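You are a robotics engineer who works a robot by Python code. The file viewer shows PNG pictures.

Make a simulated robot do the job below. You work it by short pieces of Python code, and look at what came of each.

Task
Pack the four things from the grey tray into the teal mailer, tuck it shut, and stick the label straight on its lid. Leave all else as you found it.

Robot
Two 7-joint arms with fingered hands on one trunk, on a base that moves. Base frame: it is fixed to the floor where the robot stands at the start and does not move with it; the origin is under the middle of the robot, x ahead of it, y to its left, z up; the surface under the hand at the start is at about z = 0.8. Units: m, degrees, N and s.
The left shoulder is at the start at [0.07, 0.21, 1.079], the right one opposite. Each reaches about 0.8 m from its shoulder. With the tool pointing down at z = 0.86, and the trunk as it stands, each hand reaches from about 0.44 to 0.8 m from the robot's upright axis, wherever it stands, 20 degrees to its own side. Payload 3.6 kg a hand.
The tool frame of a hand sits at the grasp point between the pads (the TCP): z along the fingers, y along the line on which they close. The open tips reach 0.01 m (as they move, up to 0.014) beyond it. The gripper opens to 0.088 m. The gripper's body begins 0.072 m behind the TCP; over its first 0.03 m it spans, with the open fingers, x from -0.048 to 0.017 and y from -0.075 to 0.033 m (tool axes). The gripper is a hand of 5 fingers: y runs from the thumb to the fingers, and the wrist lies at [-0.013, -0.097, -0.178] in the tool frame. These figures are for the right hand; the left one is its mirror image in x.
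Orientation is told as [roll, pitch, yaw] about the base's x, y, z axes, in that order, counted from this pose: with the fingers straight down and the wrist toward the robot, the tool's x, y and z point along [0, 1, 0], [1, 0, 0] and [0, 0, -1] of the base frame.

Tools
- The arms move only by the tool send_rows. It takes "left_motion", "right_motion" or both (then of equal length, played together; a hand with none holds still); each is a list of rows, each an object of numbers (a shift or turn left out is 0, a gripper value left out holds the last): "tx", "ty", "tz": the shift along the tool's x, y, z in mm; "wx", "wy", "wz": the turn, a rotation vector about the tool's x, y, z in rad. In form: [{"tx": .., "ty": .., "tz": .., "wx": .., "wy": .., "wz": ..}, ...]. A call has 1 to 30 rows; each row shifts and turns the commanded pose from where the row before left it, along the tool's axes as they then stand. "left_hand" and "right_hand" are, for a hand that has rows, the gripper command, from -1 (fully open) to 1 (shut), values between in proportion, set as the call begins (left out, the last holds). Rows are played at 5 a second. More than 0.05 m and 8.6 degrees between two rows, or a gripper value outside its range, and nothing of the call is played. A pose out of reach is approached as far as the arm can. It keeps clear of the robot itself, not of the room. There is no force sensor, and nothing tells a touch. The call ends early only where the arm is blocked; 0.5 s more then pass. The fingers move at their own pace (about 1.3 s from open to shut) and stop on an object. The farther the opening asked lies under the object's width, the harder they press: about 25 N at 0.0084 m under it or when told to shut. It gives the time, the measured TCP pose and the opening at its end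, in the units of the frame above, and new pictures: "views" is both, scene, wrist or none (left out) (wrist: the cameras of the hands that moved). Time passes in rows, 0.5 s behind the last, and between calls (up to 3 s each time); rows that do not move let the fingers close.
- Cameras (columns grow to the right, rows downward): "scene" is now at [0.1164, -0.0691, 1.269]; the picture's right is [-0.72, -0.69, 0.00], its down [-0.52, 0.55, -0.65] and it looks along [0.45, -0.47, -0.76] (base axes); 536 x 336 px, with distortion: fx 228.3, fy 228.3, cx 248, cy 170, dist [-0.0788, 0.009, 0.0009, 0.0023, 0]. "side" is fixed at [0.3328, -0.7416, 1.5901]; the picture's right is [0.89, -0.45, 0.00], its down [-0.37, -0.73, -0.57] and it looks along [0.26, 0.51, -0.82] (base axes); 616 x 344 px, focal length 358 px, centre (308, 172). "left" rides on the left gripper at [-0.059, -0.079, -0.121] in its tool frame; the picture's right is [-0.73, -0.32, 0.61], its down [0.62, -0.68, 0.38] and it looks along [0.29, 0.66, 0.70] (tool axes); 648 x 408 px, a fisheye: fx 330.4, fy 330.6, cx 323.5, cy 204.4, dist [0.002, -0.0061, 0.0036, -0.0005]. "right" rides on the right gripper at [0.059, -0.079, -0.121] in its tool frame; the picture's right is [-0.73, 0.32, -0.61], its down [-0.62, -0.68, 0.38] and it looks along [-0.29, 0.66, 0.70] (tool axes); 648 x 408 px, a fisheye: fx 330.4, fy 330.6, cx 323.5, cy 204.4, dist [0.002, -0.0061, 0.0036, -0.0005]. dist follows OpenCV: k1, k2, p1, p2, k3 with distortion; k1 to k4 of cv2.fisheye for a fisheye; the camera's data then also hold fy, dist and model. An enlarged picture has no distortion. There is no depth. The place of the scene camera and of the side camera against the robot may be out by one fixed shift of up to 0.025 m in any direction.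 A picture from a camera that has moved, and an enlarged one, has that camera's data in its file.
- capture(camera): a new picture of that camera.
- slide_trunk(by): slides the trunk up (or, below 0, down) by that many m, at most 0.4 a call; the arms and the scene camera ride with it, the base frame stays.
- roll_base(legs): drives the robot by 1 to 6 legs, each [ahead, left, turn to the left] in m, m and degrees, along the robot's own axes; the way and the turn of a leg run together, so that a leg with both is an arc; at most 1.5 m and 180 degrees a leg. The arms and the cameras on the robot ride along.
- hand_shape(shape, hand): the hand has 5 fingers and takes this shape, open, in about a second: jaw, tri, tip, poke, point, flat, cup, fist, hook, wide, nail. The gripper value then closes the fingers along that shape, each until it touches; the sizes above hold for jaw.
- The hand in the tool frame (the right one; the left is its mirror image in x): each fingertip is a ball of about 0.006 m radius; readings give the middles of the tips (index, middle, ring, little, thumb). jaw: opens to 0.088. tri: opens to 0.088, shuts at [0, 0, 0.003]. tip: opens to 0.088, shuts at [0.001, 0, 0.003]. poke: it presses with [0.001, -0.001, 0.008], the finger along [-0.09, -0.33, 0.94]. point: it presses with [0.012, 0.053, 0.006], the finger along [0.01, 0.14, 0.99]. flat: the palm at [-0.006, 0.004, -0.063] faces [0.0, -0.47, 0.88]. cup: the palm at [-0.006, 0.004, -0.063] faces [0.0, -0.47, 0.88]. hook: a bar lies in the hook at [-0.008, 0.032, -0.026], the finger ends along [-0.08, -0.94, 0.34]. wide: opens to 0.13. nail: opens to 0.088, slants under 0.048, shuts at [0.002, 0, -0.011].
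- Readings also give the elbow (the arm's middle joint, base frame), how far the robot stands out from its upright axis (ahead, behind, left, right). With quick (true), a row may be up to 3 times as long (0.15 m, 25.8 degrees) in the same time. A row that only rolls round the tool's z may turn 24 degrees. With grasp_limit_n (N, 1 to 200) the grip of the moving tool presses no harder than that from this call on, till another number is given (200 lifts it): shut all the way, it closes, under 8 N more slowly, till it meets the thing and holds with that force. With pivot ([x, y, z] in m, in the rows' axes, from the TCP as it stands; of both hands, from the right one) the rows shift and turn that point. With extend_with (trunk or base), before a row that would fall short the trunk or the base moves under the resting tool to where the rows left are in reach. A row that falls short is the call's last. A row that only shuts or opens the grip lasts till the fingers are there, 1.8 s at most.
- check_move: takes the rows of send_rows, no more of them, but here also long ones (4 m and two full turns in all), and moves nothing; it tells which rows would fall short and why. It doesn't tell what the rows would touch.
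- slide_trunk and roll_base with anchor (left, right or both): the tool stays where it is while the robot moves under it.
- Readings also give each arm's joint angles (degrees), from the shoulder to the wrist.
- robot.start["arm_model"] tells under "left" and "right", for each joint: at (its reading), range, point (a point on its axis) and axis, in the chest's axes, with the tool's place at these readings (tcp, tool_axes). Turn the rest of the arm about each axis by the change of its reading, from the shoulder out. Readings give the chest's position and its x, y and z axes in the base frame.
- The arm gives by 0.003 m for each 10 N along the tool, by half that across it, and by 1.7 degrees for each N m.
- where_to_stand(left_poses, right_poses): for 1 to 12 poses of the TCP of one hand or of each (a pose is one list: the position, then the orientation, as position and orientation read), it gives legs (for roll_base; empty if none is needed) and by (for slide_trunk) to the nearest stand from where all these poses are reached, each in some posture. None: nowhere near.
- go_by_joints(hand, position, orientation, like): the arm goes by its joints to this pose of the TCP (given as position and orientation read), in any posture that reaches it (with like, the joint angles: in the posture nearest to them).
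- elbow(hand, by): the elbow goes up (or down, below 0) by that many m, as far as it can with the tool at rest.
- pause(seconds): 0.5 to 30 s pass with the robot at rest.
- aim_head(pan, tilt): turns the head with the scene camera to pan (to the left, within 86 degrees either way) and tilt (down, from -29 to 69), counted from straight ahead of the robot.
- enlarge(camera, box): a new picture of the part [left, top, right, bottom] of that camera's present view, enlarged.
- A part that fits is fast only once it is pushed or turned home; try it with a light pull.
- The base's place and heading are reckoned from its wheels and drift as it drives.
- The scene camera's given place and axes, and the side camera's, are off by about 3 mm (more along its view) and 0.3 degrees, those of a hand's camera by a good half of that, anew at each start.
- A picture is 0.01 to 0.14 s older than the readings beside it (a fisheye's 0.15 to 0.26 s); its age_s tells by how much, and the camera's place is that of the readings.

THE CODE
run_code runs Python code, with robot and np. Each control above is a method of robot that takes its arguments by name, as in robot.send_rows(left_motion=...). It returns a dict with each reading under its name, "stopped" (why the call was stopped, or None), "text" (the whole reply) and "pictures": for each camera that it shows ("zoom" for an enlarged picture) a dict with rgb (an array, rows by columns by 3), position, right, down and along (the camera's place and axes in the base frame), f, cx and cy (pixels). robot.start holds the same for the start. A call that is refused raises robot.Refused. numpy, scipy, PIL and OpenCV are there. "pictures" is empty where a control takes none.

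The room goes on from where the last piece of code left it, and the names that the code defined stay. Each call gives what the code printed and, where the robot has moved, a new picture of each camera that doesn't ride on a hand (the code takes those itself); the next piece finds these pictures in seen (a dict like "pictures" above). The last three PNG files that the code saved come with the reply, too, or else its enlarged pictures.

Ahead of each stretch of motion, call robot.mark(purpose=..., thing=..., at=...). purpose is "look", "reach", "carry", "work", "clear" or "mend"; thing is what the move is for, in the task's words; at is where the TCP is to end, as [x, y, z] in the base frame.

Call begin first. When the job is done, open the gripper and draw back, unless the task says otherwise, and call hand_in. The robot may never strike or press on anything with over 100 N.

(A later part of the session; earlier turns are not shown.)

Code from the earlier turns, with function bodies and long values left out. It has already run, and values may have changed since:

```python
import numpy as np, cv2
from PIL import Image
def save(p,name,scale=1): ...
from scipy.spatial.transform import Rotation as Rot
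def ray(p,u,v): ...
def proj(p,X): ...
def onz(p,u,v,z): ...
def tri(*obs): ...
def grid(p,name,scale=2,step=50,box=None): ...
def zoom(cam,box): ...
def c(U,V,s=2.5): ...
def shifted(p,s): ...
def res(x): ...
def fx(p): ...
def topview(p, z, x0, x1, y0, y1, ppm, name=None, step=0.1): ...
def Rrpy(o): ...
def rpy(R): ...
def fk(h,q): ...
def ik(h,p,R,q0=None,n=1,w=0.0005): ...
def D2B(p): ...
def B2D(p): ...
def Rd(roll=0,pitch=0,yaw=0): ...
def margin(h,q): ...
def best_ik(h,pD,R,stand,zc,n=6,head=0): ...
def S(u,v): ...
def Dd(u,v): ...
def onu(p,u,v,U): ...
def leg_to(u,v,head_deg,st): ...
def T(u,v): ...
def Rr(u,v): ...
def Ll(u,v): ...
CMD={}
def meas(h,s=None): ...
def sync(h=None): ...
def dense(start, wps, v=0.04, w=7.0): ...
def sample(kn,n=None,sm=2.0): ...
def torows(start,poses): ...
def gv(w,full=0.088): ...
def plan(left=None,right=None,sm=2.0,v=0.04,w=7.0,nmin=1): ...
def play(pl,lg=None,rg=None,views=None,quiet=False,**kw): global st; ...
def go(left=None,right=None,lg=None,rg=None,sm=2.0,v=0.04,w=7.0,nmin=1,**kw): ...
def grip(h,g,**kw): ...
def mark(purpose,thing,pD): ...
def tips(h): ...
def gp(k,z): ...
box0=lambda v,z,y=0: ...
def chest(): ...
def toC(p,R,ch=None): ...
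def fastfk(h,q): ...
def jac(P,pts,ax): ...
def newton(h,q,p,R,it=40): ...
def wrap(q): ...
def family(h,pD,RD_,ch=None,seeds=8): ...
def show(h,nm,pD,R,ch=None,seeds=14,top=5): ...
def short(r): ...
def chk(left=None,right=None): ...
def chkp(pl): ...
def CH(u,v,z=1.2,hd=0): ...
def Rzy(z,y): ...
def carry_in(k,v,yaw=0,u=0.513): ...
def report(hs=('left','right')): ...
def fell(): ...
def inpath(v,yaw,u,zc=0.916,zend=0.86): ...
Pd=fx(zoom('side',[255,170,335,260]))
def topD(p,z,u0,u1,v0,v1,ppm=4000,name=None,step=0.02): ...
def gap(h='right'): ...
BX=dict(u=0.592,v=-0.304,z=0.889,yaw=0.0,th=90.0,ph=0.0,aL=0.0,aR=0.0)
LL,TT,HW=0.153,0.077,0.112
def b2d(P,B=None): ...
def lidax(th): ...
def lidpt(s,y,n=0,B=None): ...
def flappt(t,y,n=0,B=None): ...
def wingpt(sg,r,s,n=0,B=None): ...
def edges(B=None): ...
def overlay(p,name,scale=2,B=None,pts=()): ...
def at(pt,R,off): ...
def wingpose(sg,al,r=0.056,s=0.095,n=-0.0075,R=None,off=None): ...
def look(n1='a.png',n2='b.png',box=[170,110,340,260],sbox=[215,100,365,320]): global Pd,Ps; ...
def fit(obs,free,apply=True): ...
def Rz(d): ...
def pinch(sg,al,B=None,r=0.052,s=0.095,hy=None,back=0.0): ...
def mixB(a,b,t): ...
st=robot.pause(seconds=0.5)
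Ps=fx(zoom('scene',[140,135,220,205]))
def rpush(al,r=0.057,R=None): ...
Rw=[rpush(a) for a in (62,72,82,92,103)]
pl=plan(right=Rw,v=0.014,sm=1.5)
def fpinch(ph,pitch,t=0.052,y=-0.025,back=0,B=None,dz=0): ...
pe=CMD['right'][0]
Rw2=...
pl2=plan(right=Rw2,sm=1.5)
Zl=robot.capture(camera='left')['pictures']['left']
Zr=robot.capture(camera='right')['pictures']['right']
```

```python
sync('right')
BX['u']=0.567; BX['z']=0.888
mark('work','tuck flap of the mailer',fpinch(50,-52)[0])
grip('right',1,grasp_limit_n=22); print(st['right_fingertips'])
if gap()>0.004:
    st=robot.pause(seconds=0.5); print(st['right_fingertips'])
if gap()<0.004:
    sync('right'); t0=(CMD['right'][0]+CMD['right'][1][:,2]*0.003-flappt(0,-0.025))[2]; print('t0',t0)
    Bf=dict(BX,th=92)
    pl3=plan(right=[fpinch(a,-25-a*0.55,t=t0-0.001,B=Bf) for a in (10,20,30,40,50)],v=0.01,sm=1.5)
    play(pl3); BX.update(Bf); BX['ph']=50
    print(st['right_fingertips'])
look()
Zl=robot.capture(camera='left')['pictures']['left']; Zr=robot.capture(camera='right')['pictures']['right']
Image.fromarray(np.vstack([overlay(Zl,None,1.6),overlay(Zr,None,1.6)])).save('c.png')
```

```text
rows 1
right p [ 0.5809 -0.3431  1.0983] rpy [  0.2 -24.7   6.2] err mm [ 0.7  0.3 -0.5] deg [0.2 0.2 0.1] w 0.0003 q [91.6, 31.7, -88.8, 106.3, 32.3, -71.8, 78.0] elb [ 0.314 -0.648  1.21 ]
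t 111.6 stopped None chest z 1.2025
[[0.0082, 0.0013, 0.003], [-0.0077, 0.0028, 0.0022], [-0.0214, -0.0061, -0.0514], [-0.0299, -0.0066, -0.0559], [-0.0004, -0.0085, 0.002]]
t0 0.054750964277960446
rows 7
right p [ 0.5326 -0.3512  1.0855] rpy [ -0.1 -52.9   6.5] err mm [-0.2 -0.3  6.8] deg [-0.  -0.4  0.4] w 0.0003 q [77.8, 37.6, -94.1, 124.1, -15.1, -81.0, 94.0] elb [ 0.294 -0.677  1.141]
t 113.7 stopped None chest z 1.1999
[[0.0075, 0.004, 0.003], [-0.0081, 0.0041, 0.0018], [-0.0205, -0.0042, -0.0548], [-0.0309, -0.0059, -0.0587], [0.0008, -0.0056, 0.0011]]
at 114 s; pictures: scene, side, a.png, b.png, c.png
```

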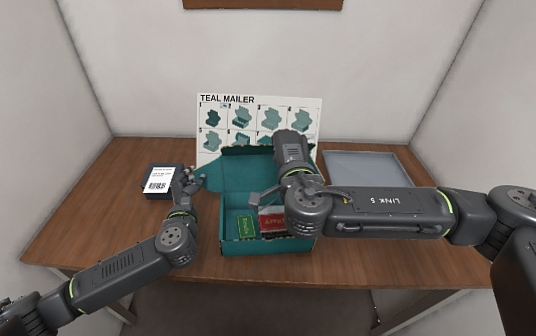

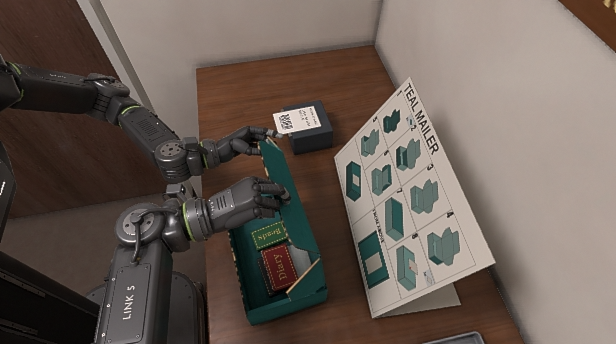

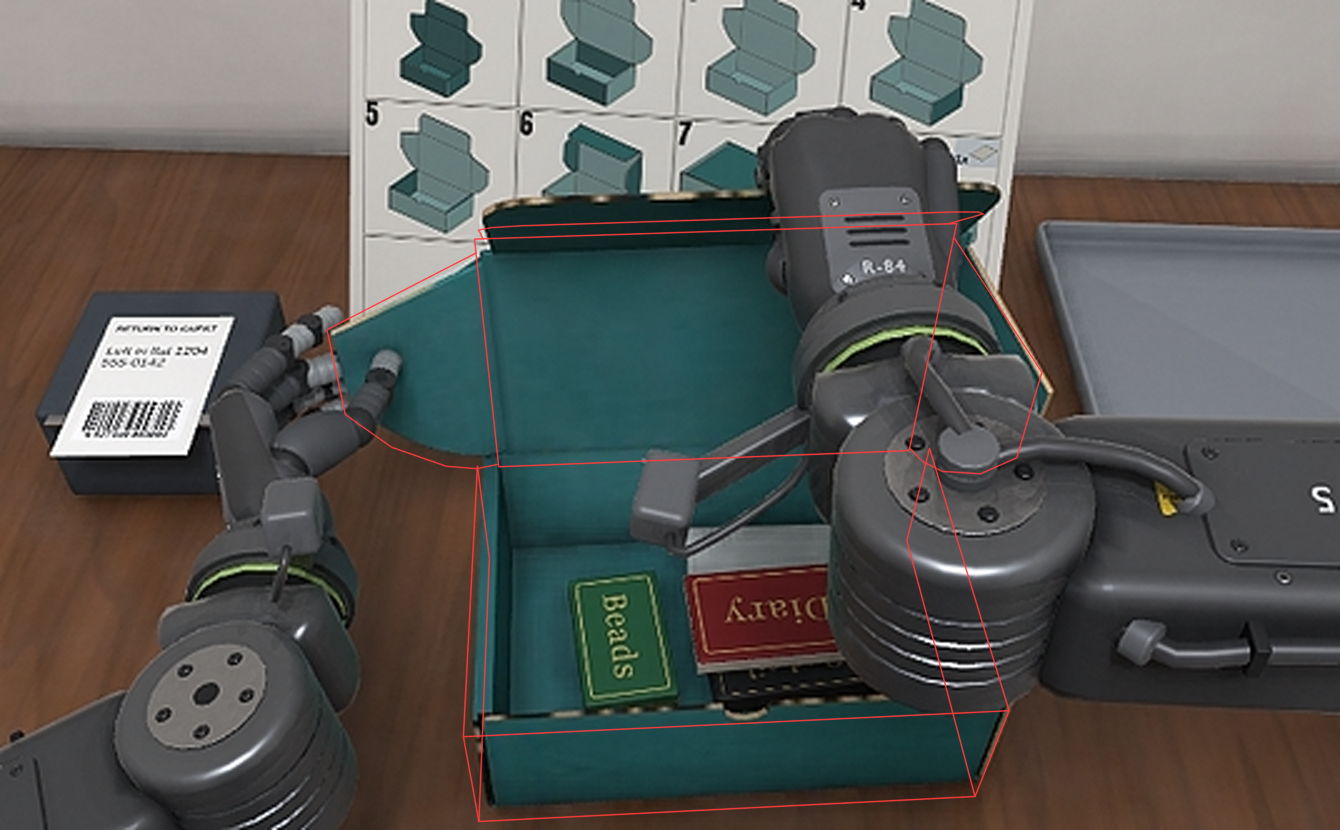

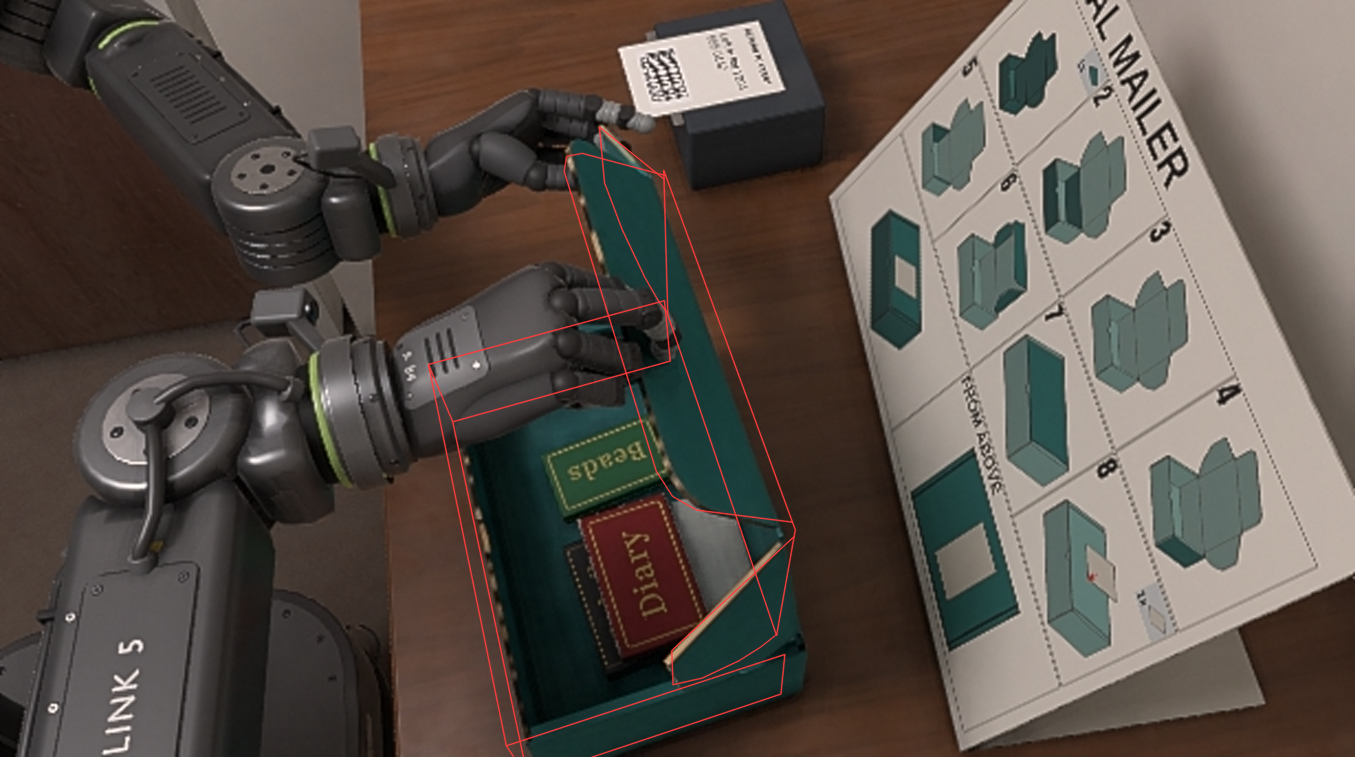

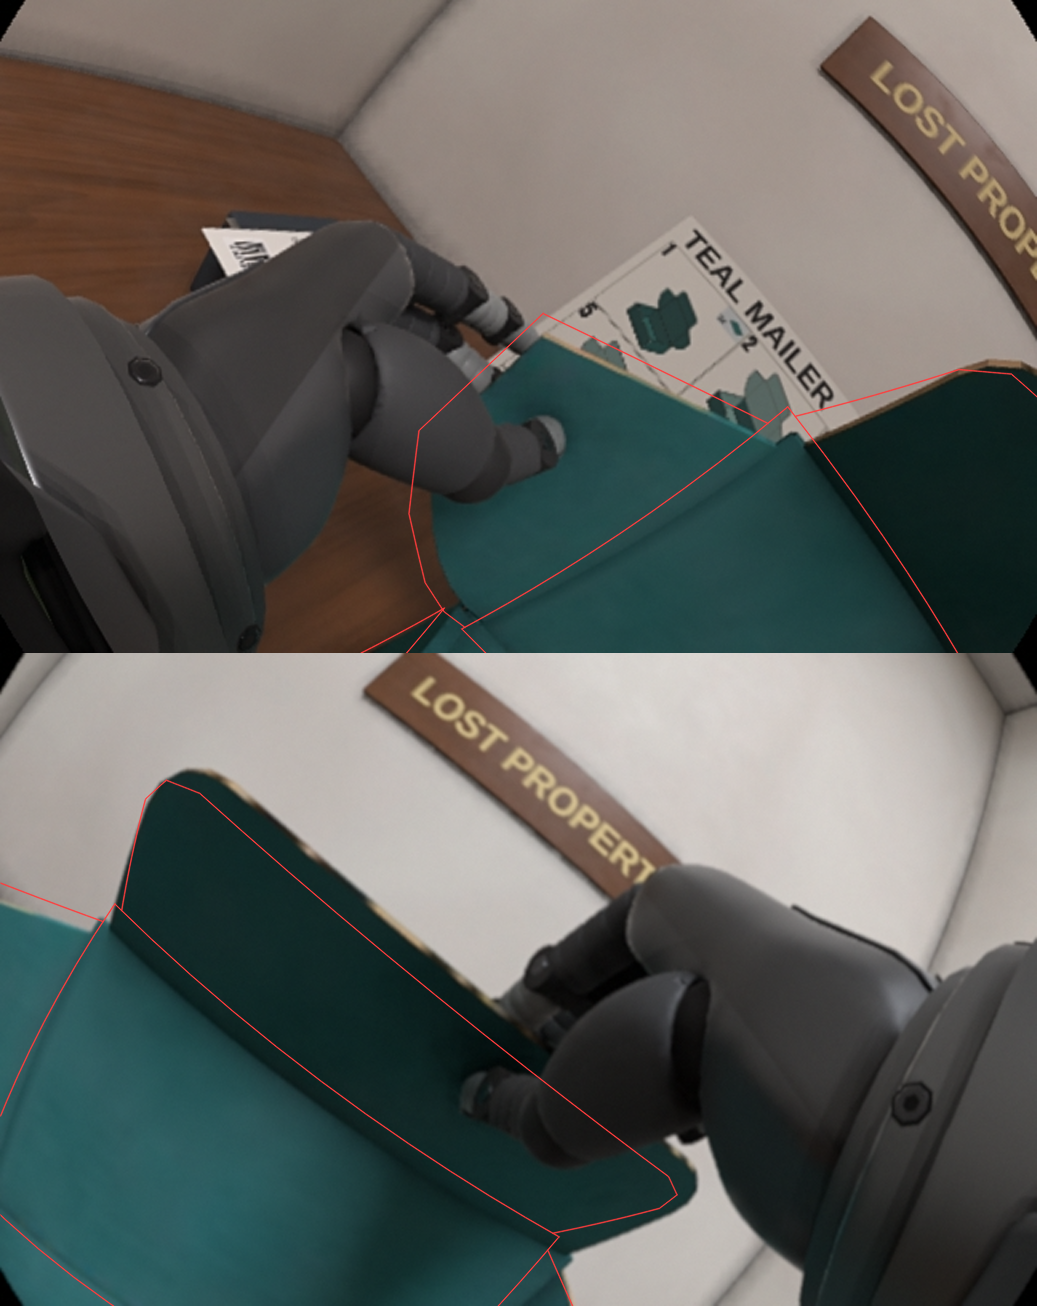

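```python
BX['ph']=35
fit([(Ps,2.5,{'FLt':(474,717),'FLb':(490,805),'FRb':(979,783),'BLt':(486,457),'notch':(745,718),'lidL':(482,251),'wLt':(333,331),'wRt':(1052,392),'fL':(487,206),'fR':(998,189)}),
     (Pd,2.2,{'BRb':(803,691),'BRt':(805,649),'wLt':(602,129),'wRt':(666,660),'lidR':(782,530),'fR':(683,497),'fL':(571,150)}),
     (Zr,1.6,{'lidL':(102,918-653),'lidR':(571,1262-653)}),(Zl,1.6,{'wLt':(541,336),'lidL':(793,433)})],['u','v','yaw','th','aL','aR','ph'])
print(st['text'])
print(tips('right')[[0,1,4]],tips('left'))
```

```text
{'u': 0.5763, 'v': -0.3249, 'z': 0.888, 'yaw': 6.5173, 'th': 85.2622, 'ph': 31.2012, 'aL': 11.3105, 'aR': 69.3302}
{'FLt': 1.2, 'FLb': 0.4, 'FRb': 3.0, 'BLt': 1.7, 'notch': 2.2, 'lidL': 2.4, 'wLt': 3.4, 'wRt': 2.3, 'fL': 1.3, 'fR': 1.9, 'BRb': 3.9, 'BRt': 3.2, 'lidR': 5.5}
t: 113.7
left_position: [0.4755, -0.2971, 0.9831]
left_orientation: [-85.3, 0.1, 44.6]
left_width: 0.0223
left_shape: jaw
left_fingertips: [[-0.0056, 0.0339, 0.0063], [0.0086, 0.0062, 0.0047], [0.0232, 0.0152, 0.0005], [0.036, 0.0197, -0.0096], [0.0007, -0.0039, 0.0007]]
left_joint angles: [25.4, 37.9, -55.1, 114.8, 139.2, 65.5, -11.2]
left_elbow: [0.1801, 0.0351, 0.974]
right_position: [0.4236, -0.4771, 1.0855]
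right_orientation: [-0.1, -52.9, -8.5]
right_width: 0.0003
right_shape: tri
right_fingertips: [[0.0075, 0.004, 0.003], [-0.0081, 0.0041, 0.0018], [-0.0205, -0.0042, -0.0548], [-0.0309, -0.0059, -0.0587], [0.0008, -0.0056, 0.0011]]
right_joint angles: [77.8, 37.6, -94.1, 124.1, -15.1, -81.0, 94.0]
right_elbow: [0.1084, -0.7303, 1.1411]
right joints allow a turn about the tool's z of: [0.0, -110.0]
trunk travel left (down, up): [-0.737, 0.203]
robot x, y, heading: [-0.1083, -0.2825, -15.1]
stands out: [0.6, 0.267, 0.454, 0.436]
chest position: [-0.1075, -0.2811, 1.1999]
chest axes: [[0.9659, -0.2589, -0.0002], [0.2589, 0.9659, -0.0004], [0.0003, 0.0003, 1.0]]
head pan, tilt: [3.1, 43.0]
[[ 0.5366 -0.3432  1.0869]
 [ 0.5374 -0.3588  1.0877]
 [ 0.5301 -0.3507  1.0804]] [[ 0.5592 -0.1381  0.9881]
 [ 0.5428 -0.1606  0.9741]
 [ 0.5427 -0.1501  0.9599]
 [ 0.5353 -0.1406  0.948 ]
 [ 0.5348 -0.1676  0.9824]]
at 114 s; pictures: none, as the robot has not moved
```

```python
sync('left'); pL,RLc=CMD['left']
offc=np.array([0.0045,0.001,0.0027])
cp=pL+RLc@offc
# contact in wing coordinates
a_,m_=lidax(BX['th']); rel=Rz(BX['yaw']).T@(cp-b2d((0,0,0))); s0=rel@a_; r0=np.hypot(rel@m_,rel[1]-HW); al0=np.degrees(np.arctan2(rel@m_,rel[1]-HW)); print(s0,r0,al0)
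def lpose(al,dy): 
    return at(wingpt(1,r0,s0,0,dict(BX,aL=al)),Rz(dy)@RLc,offc)
Lw=[lpose(al0+(88-al0)*t,7*t) for t in np.linspace(0,1,9)[1:]]
pl=plan(left=Lw,v=0.009,sm=1.5)
if chkp(pl):
    mark('work','left wing of the mailer',Lw[-1][0])
    play(pl); BX['aL']=88; report(['right']); print(st['left_fingertips'])
look()
Zl=robot.capture(camera='left')['pictures']['left']; Zr=robot.capture(camera='right')['pictures']['right']
Image.fromarray(np.vstack([overlay(Zl,None,1.6),overlay(Zr,None,1.6)])).save('c.png')
```

```text
0.09166658884725656 0.0532060272510171 12.63402025694513
every row is in reach
rows 10
left p [ 0.5029 -0.2168  0.9792] rpy [-84.9  -0.4  67.4] err mm [ 2.1  1.8 -0.5] deg [0.6 0.2 0.8] w 0.0209 q [13.0, 18.4, -47.6, 114.4, 124.0, 70.9, -24.3] elb [ 0.123 -0.013  0.914]
t 116.0 stopped None chest z 1.202
right p [ 0.5327 -0.3524  1.0835] rpy [ -0.4 -52.9   6.5] err mm [-0.2 -1.5  4.8] deg [-0.2 -0.4  0.1] w 0.0005 q [76.4, 37.8, -93.1, 124.0, -15.8, -80.6, 93.2] elb [ 0.291 -0.678  1.137]
t 116.0 stopped None chest z 1.202
[[-0.0056, 0.0339, 0.0063], [0.0091, 0.0041, 0.0048], [0.0236, 0.0167, -0.0005], [0.036, 0.0197, -0.0096], [0.0002, -0.0088, 0.0024]]
at 116 s; pictures: scene, side, a.png, b.png, c.png
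```

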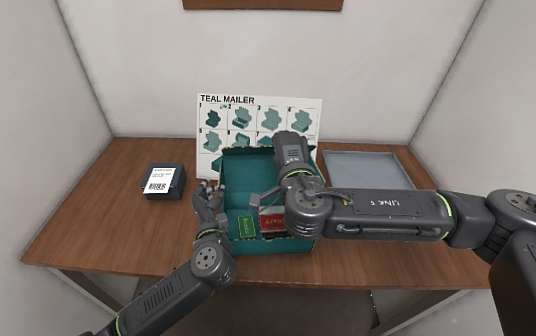

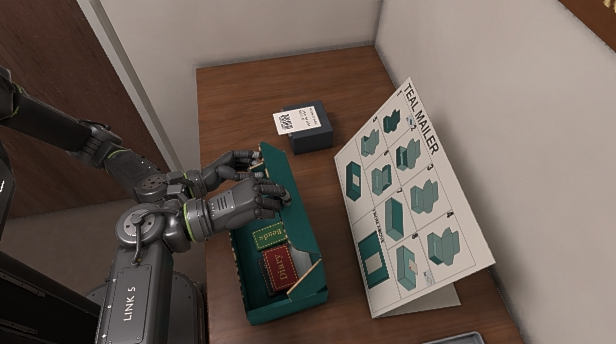

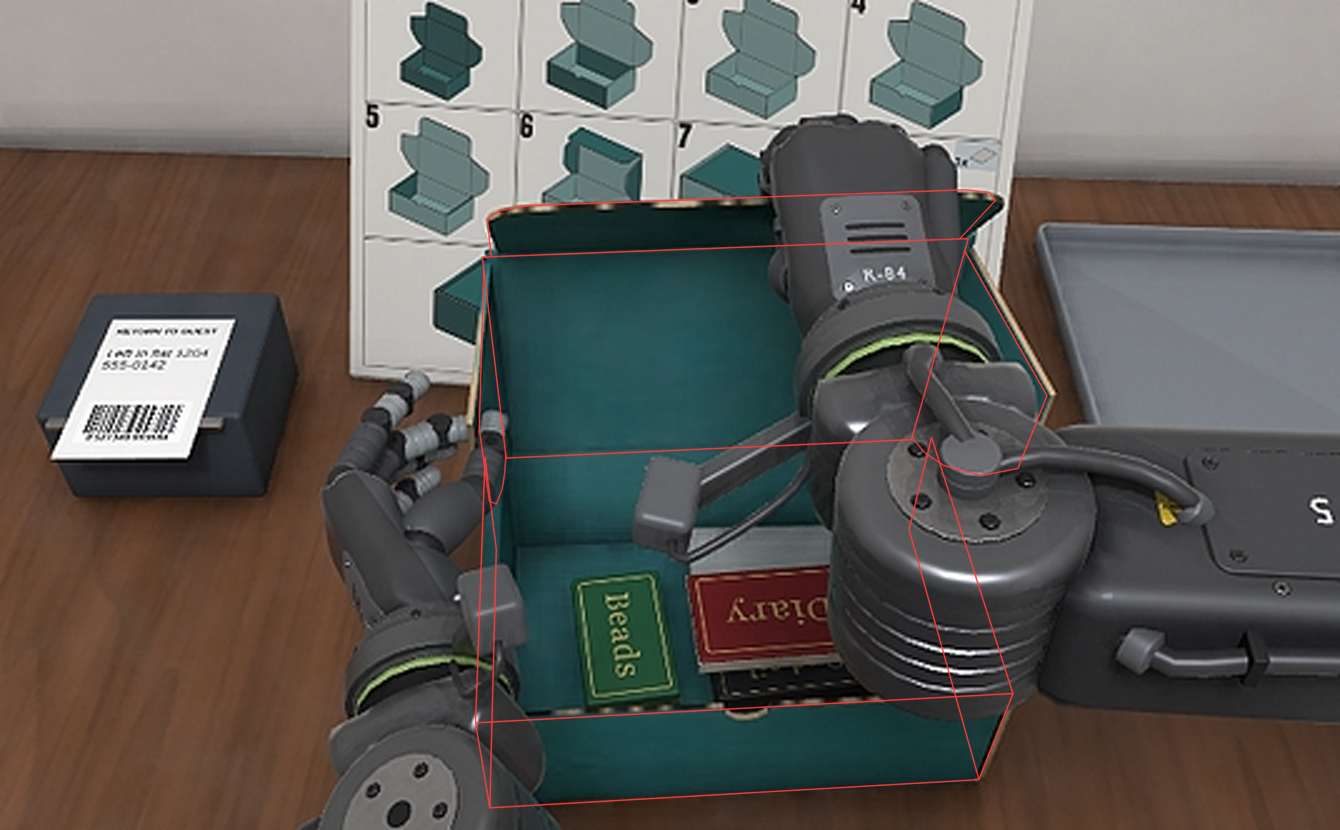

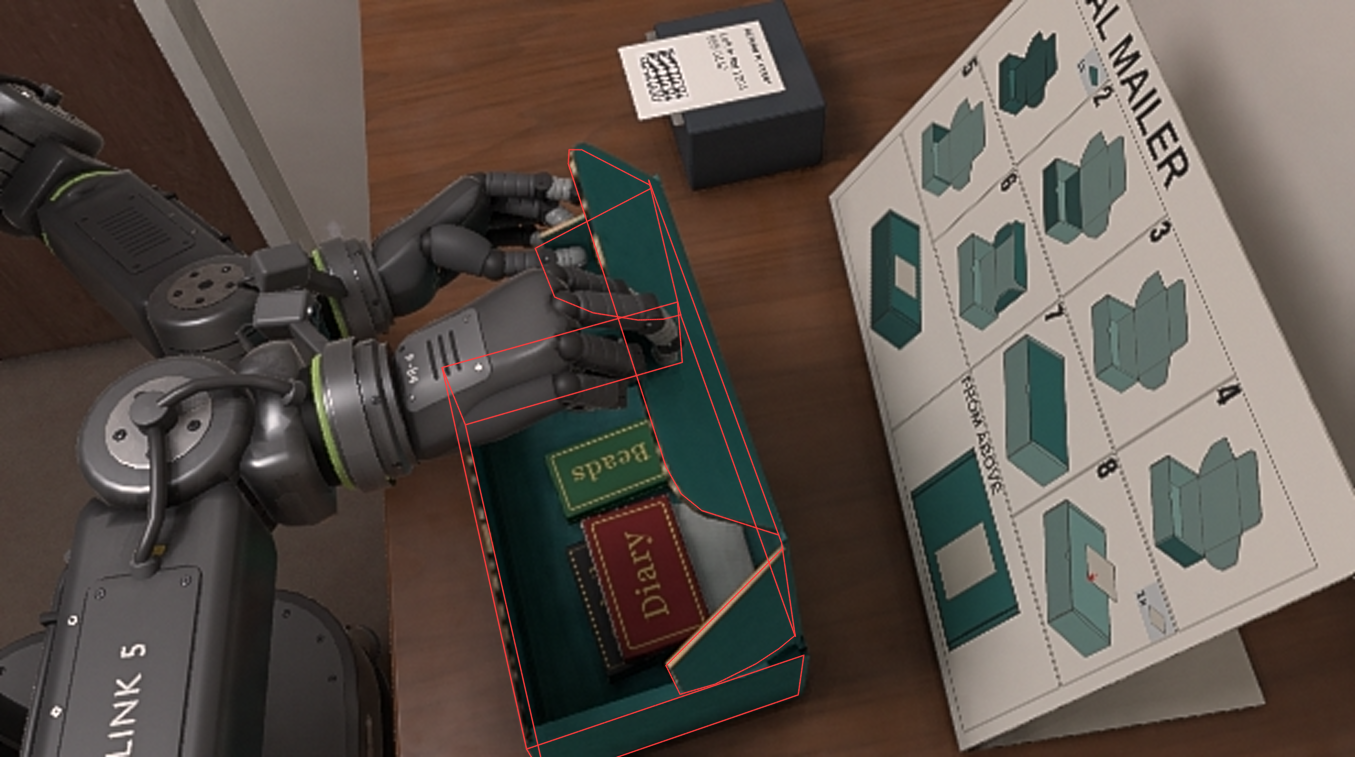

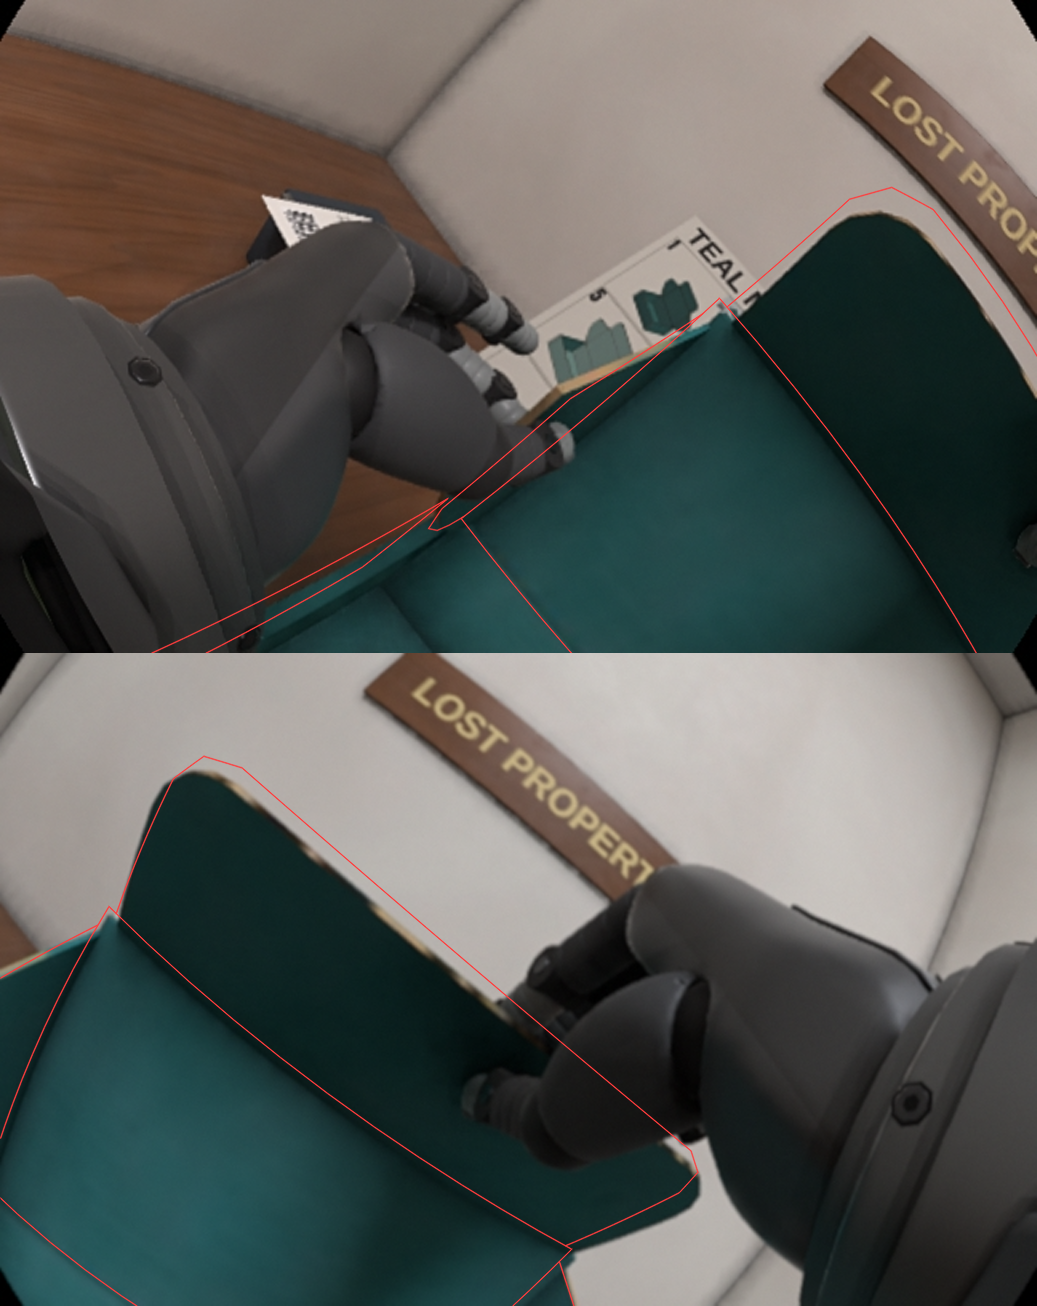

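```python
def Rlid(B): return Rz(B['yaw'])@Rot.from_euler('y',-(90-B['th']),degrees=True).as_matrix()
def corner(sg,B=None,out=0.0,back=0.0,s=0.105,sq=0.003,roll=82,hb=None):
    B=B or BX
    th_=lidpt(s,sg*(HW+0.0075-sq+out),0.058-back,B)
    Bh=B if hb is None else dict(B,th=hb)
    R=Rlid(Bh)@Rz(-sg*15)@Rd(-sg*roll,0,0)
    return at(th_,R,(0,-0.034,0.003))
mark('clear','left wing of the mailer',corner(1,out=0.045,back=0.01)[0])
grip('left',gv(0.056)); print(st['left_fingertips'])
sync('left'); pL,RLc=CMD['left']
Lw=[(pL-RLc[:,2]*0.042,Rz(-8)@RLc,0.02),(lidpt(0.10,0.185,0.085),Rz(22)@Rd(-83,0,0)),corner(1,out=0.045,back=0.01)]
Bf=dict(BX,th=84)
Rw=[(None,None,0.01,5)]+[fpinch(a,-53-(a-40)*35/56,t=0.053,B=Bf) for a in (48,60,72,84,96)]
Rw=[Rw[0]]+[(*w,0.011) for w in Rw[1:]]
pl=plan(left=Lw,right=Rw,sm=1.5)
print(CMD['right'][0],[w[0] for w in Rw[1:]])
if chkp(pl):
    mark('work','tuck flap of the mailer',Rw[-1][0])
    play(pl); BX.update(Bf); BX['ph']=96; BX['aL']=65
    print(st['right_fingertips'],st['left_fingertips'])
look()
Zl=robot.capture(camera='left')['pictures']['left']; Zr=robot.capture(camera='right')['pictures']['right']
Image.fromarray(np.vstack([overlay(Zl,None,1.6),overlay(Zr,None,1.6)])).save('c.png')
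```

```text
rows 1
left p [ 0.5036 -0.2177  0.9785] rpy [-85.1  -0.2  67. ] err mm [ 2.9  1.  -1.2] deg [0.4 0.1 0.4] w 0.0621 q [12.9, 18.4, -47.5, 114.4, 124.1, 70.3, -23.9] elb [ 0.124 -0.015  0.911]
t 118.4 stopped None chest z 1.2017
[[-0.0056, 0.0442, 0.0041], [0.0098, 0.0337, 0.0026], [0.0235, 0.035, 0.0002], [0.036, 0.0355, -0.0113], [0.0015, -0.0344, 0.0031]]
[ 0.5329 -0.3509  1.0787] [array([ 0.5182, -0.3567,  1.0729]), array([ 0.5125, -0.3574,  1.063 ]), array([ 0.5089, -0.3578,  1.0521]), array([ 0.5077, -0.3579,  1.0407]), array([ 0.5088, -0.3578,  1.0292])]
every row is in reach
rows 14
left p [ 0.5338 -0.1734  0.9923] rpy [-81.1  -4.5  -8.6] err mm [-2.  -0.4  0.4] deg [-0.3  0.1 -0.1] w 0.0567 q [35.5, 45.2, -43.4, 84.2, 140.2, -36.8, -6.3] elb [0.189 0.112 1.024]
right p [ 0.5089 -0.3579  1.0317] rpy [ -4.8 -88.8  11.6] err mm [ 0.1 -0.1  2.5] deg [-0.  -0.8  0.3] w 0.0 q [40.1, 33.3, -80.3, 104.5, -85.3, -74.0, 112.2] elb [ 0.217 -0.656  0.997]
t 121.8 stopped None chest z 1.2022
[[0.0053, 0.0025, 0.0035], [-0.0079, 0.0018, 0.0006], [-0.0218, -0.0031, -0.0544], [-0.0309, -0.0059, -0.0587], [0.0002, -0.0079, 0.0018]] [[-0.0045, 0.0337, 0.0035], [0.0098, 0.0337, 0.0026], [0.0235, 0.035, 0.0002], [0.036, 0.0355, -0.0113], [0.0015, -0.0344, 0.0031]]
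at 122 s; pictures: scene, side, a.png, b.png, c.png
```

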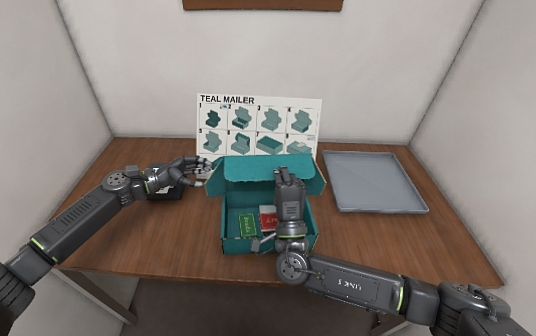

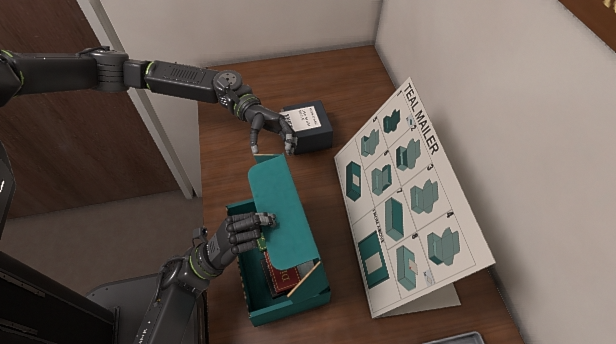

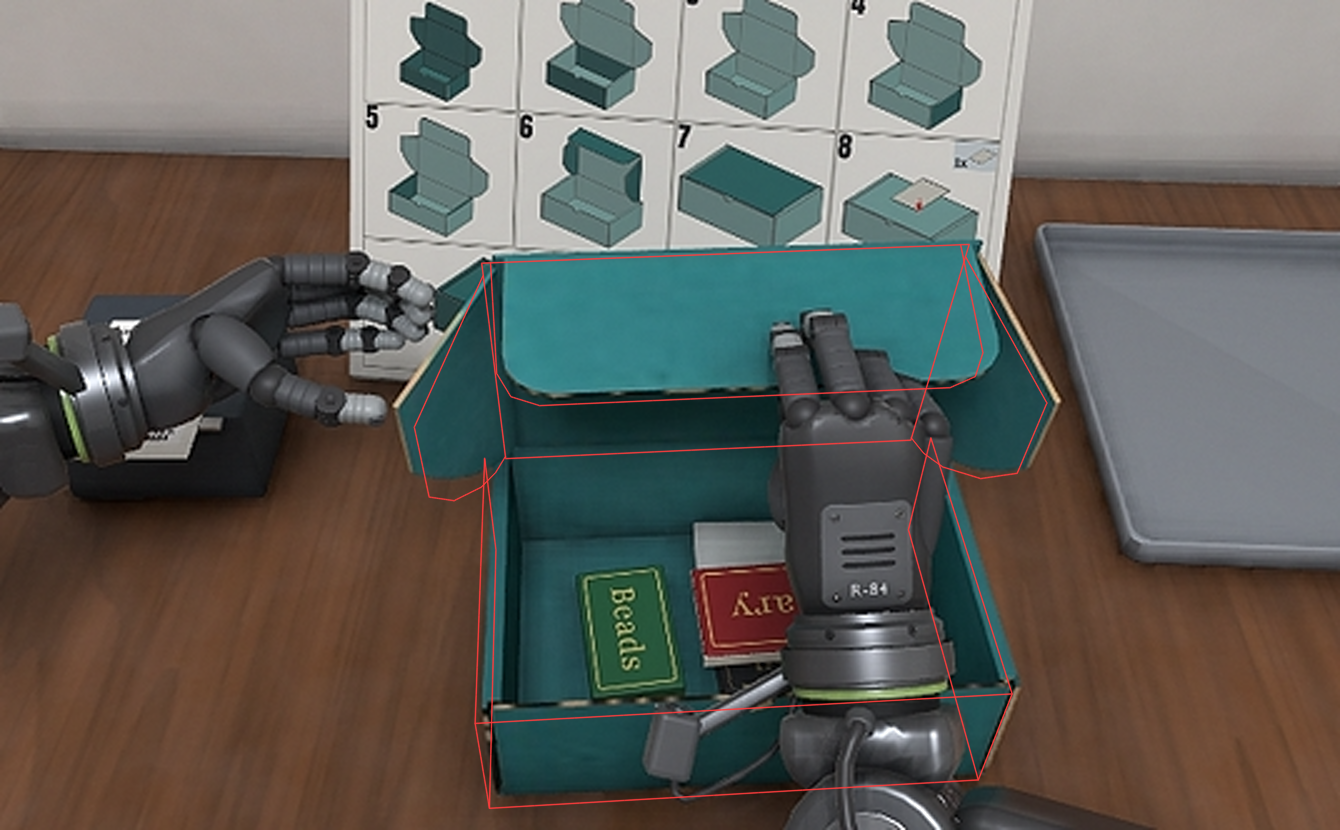

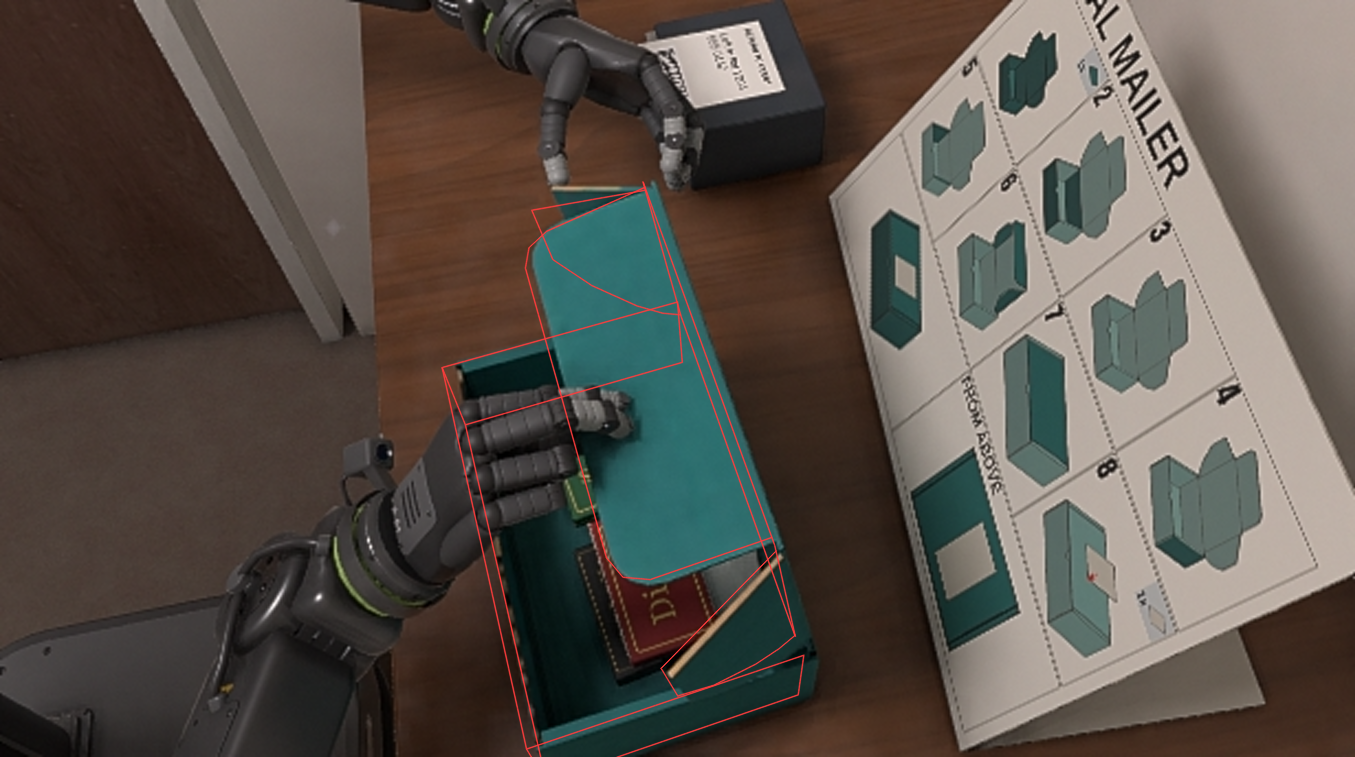

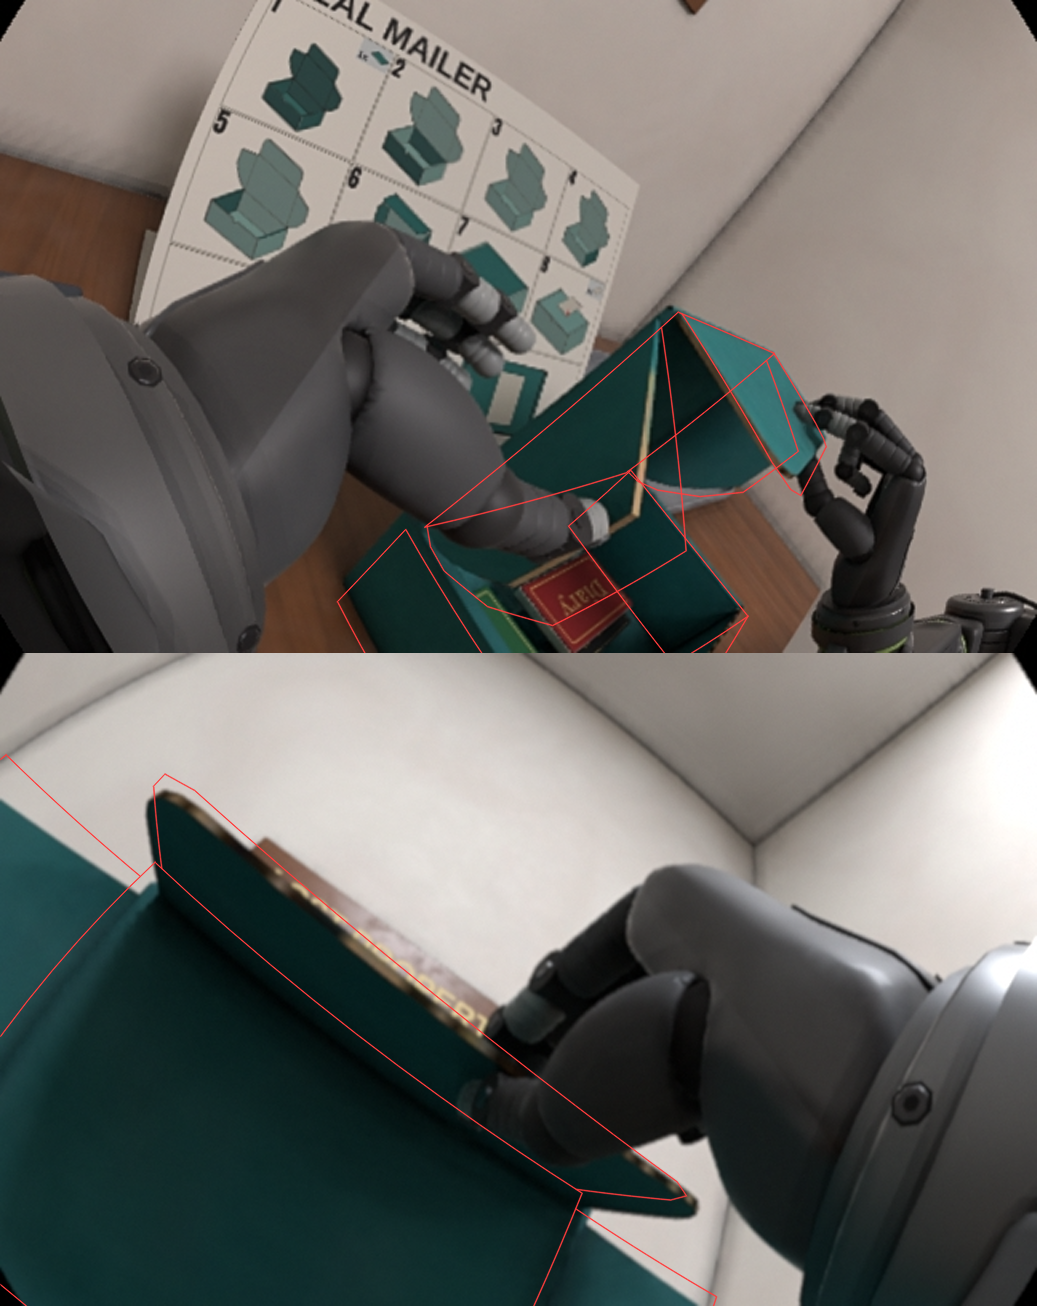

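```python
fit([(Ps,2.5,{'FLt':(482,707),'FLb':(500,793),'FRt':(1019,686),'FRb':(985,768),'lidL':(487,257),'lidR':(981,242),'wLt':(396,405),'wLm':(411,472),'wRt':(1060,401),'wRm':(1031,465),'fL':(518,389),'fR':(988,369)}),
     (Pd,2.2,{'BRb':(815,691),'BRt':(818,653),'wLt':(553,189),'wRt':(669,677),'lidR':(782,547),'lidL':(655,183),'fR':(628,578)}),
     (Zl,1.6,{'wLt':(636,515),'lidL':(668,308)})],['u','v','yaw','th','aL','aR','ph'])
print(tips('left'))
overlay(Ps,'a.png',2.5); overlay(Zl,'b.png',2);
```

```text
{'u': 0.5838, 'v': -0.3287, 'z': 0.888, 'yaw': 6.0521, 'th': 82.678, 'ph': 92.6447, 'aL': 51.4337, 'aR': 67.0678}
{'FLt': 0.3, 'FLb': 2.1, 'FRt': 2.6, 'FRb': 1.9, 'lidL': 1.9, 'lidR': 2.4, 'wLt': 1.6, 'wLm': 1.1, 'wRt': 2.5, 'wRm': 2.2, 'fL': 1.5, 'fR': 1.6, 'BRb': 5.6, 'BRt': 3.5}
[[ 0.5661 -0.1824  0.9988]
 [ 0.5676 -0.1795  0.9849]
 [ 0.5706 -0.1755  0.9719]
 [ 0.5739 -0.1625  0.9614]
 [ 0.4996 -0.1711  0.9876]]
at 122 s; pictures: a.png, b.png
```

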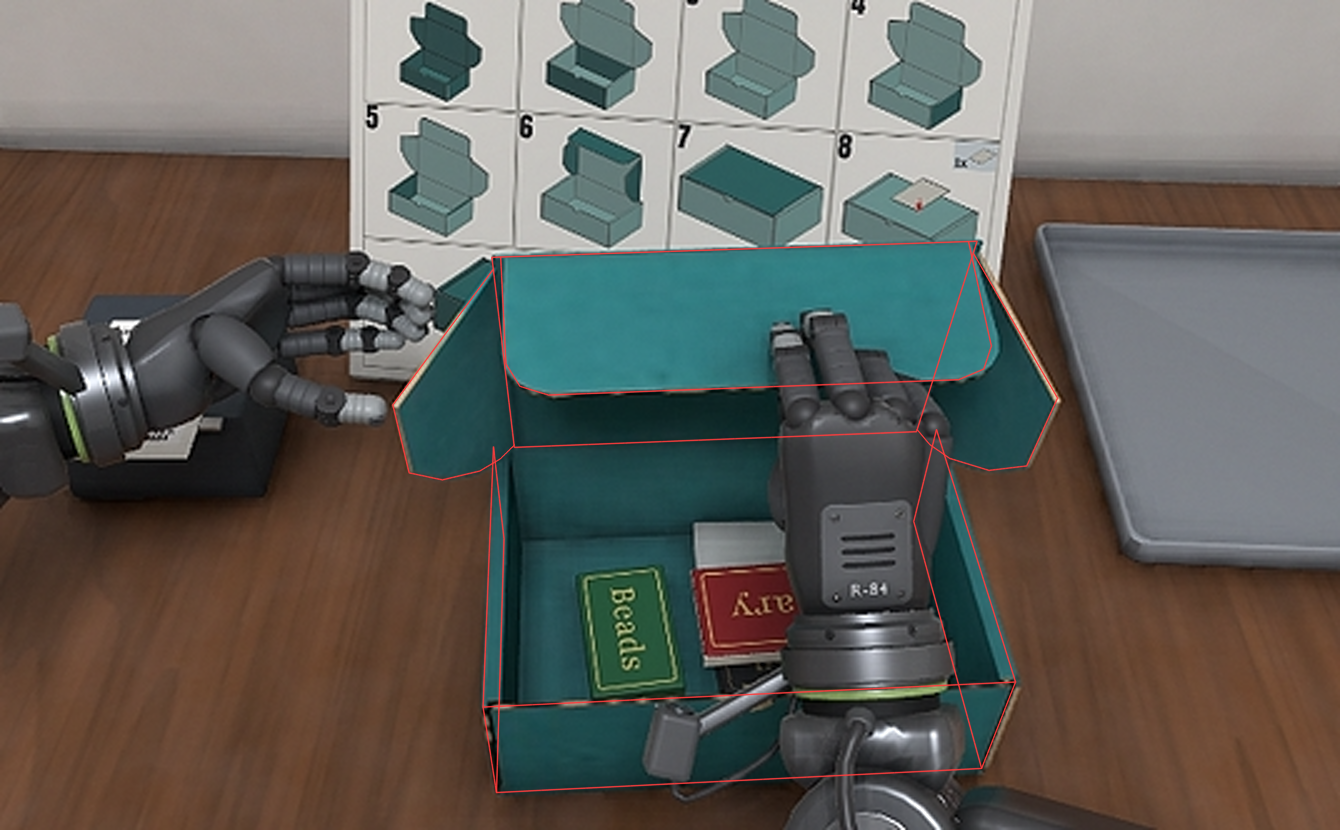

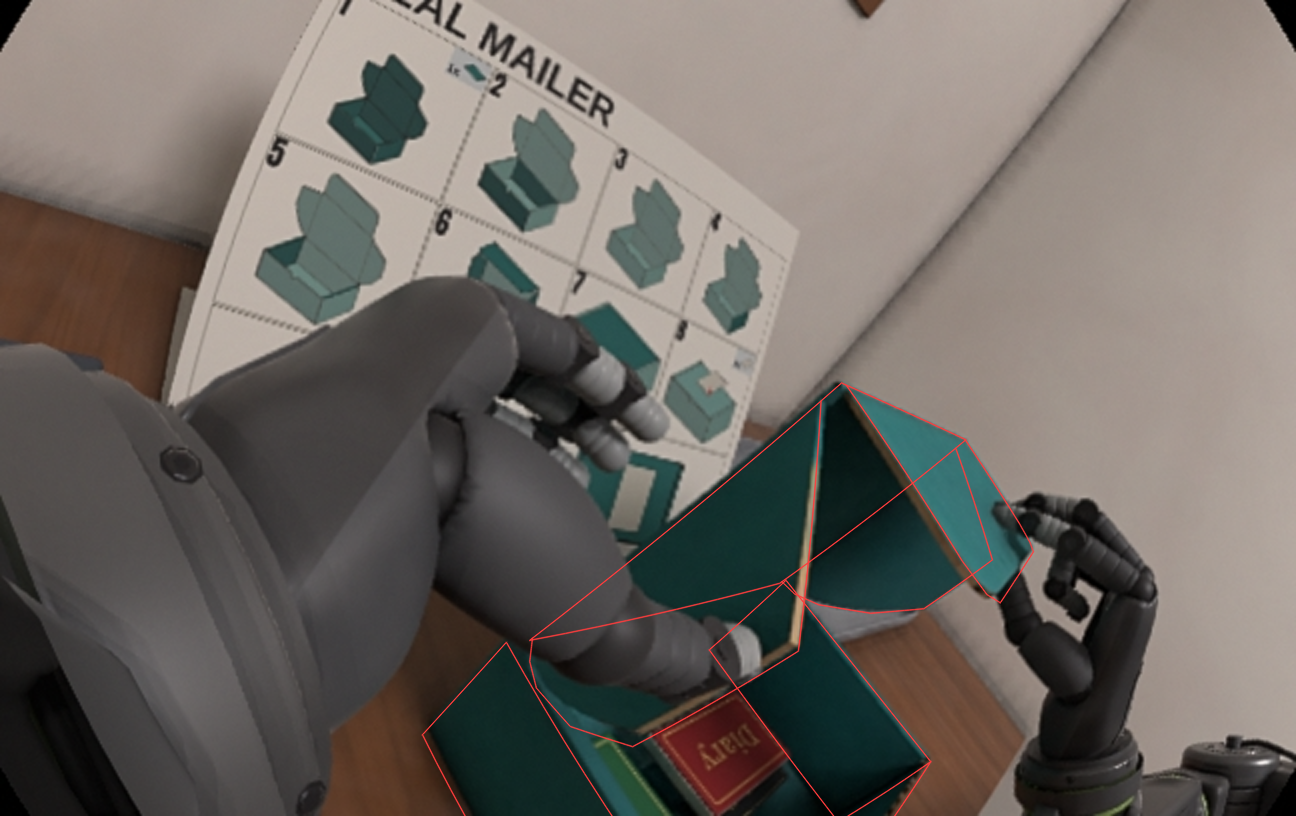

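```python
def cornerA(sg,al,B=None,gapn=0.0,r=0.058,s=0.105,roll=82,hb=None,hy=15):
    B=B or BX; Bw=dict(B,aL=al,aR=al)
    th_=wingpt(sg,r,s,-0.0075-gapn,Bw)
    Bh=B if hb is None else dict(B,th=hb)
    return at(th_,Rlid(Bh)@Rz(-sg*hy)@Rd(-sg*roll,0,0),(0,-0.034,0.003))
Bp=dict(BX,th=89)
sync(); pR,RRc=CMD['right']
Lw=[cornerA(1,48,Bp,gapn=0.008)]
Rw=[(pR-RRc[:,2]*0.05,None,0.025),((0.44,-0.46,1.015),Rz(-20)@Rd(50,-35,0)),((0.50,-0.535,0.998),Rz(8)@Rd(82,0,0)),(*cornerA(-1,55,Bp,gapn=0.012),0.025)]
print(Lw[0][0],Rw[-1][0])
pl=plan(right=Rw,sm=1.5)
c0=dict(CMD); CMD['right']=pl['right'][-1]; CMD['left']=Lw[0]
seq=[(a,Bp) for a in (60,75,93)]+[(93,dict(Bp,th=t,yaw=6*(t-40)/49)) for t in (80,70,60,50,40)]
pl2=plan(left=[cornerA(1,a,B) for a,B in seq],right=[cornerA(-1,a,B) for a,B in seq],v=0.015,sm=1.5)
CMD.update(c0)
chkp({'right':pl['right']+pl2['right'],'left':[Lw[0]]*len(pl['right'])+pl2['left']}); print(len(pl['right']),len(pl2['right']))
show('right','corner',*cornerA(-1,93,Bp)); show('right','corner40',*cornerA(-1,93,seq[-1][1])); show('left','corner40',*cornerA(1,93,seq[-1][1]))
```

```text
[ 0.5664 -0.1733  0.9934] [ 0.5957 -0.4836  0.9934]
every row is in reach
25 13
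corner 61
   m 22 [  74.   40. -103.   55.   12.   58.  148.] elb [ 0.28 -0.69  1.13]
   m 18 [  85.   36. -127.   55. -146.  -62.  -42.] elb [ 0.3  -0.67  1.16]
   m 18 [ 52.  36. -52.  55. 146. -62. -11.] elb [ 0.26 -0.67  1.06]
   m  5 [ 55.  38. -59.  55. -28.  61. 167.] elb [ 0.26 -0.68  1.07]
   m  3 [ 41.  20. -10.  55. 105. -78.   1.] elb [ 0.25 -0.61  1.  ]
corner40 83
   m 22 [ 36.  45. -58.  72.  -1.  58.  95.] elb [ 0.19 -0.71  1.02]
   m 18 [ 59.  49. -99.  72.  31.  63.  76.] elb [ 0.23 -0.72  1.08]
   m 17 [  62.   48. -103.   72. -146.  -64. -105.] elb [ 0.23 -0.72  1.09]
   m 17 [ 22.  33. -25.  72. 147. -63. -66.] elb [ 0.16 -0.67  0.97]
   m 14 [ 20.  28. -16.  72. -44.  67. 119.] elb [ 0.16 -0.65  0.95]
corner40 91
   m 30 [ 38.  42. -62.  76.   1.  50.  92.] elb [0.2  0.09 1.01]
   m 24 [  62.   44. -103.   76.   38.   57.   69.] elb [0.25 0.1  1.08]
   m 23 [  64.   44. -105.   76. -140.  -57. -112.] elb [0.25 0.1  1.09]
   m 23 [ 21.  27. -25.  76. -40.  57. 116.] elb [0.16 0.04 0.95]
   m 23 [ 21.  27. -24.  76. 139. -58. -63.] elb [0.16 0.04 0.95]
at 122 s; pictures: scene, side
```

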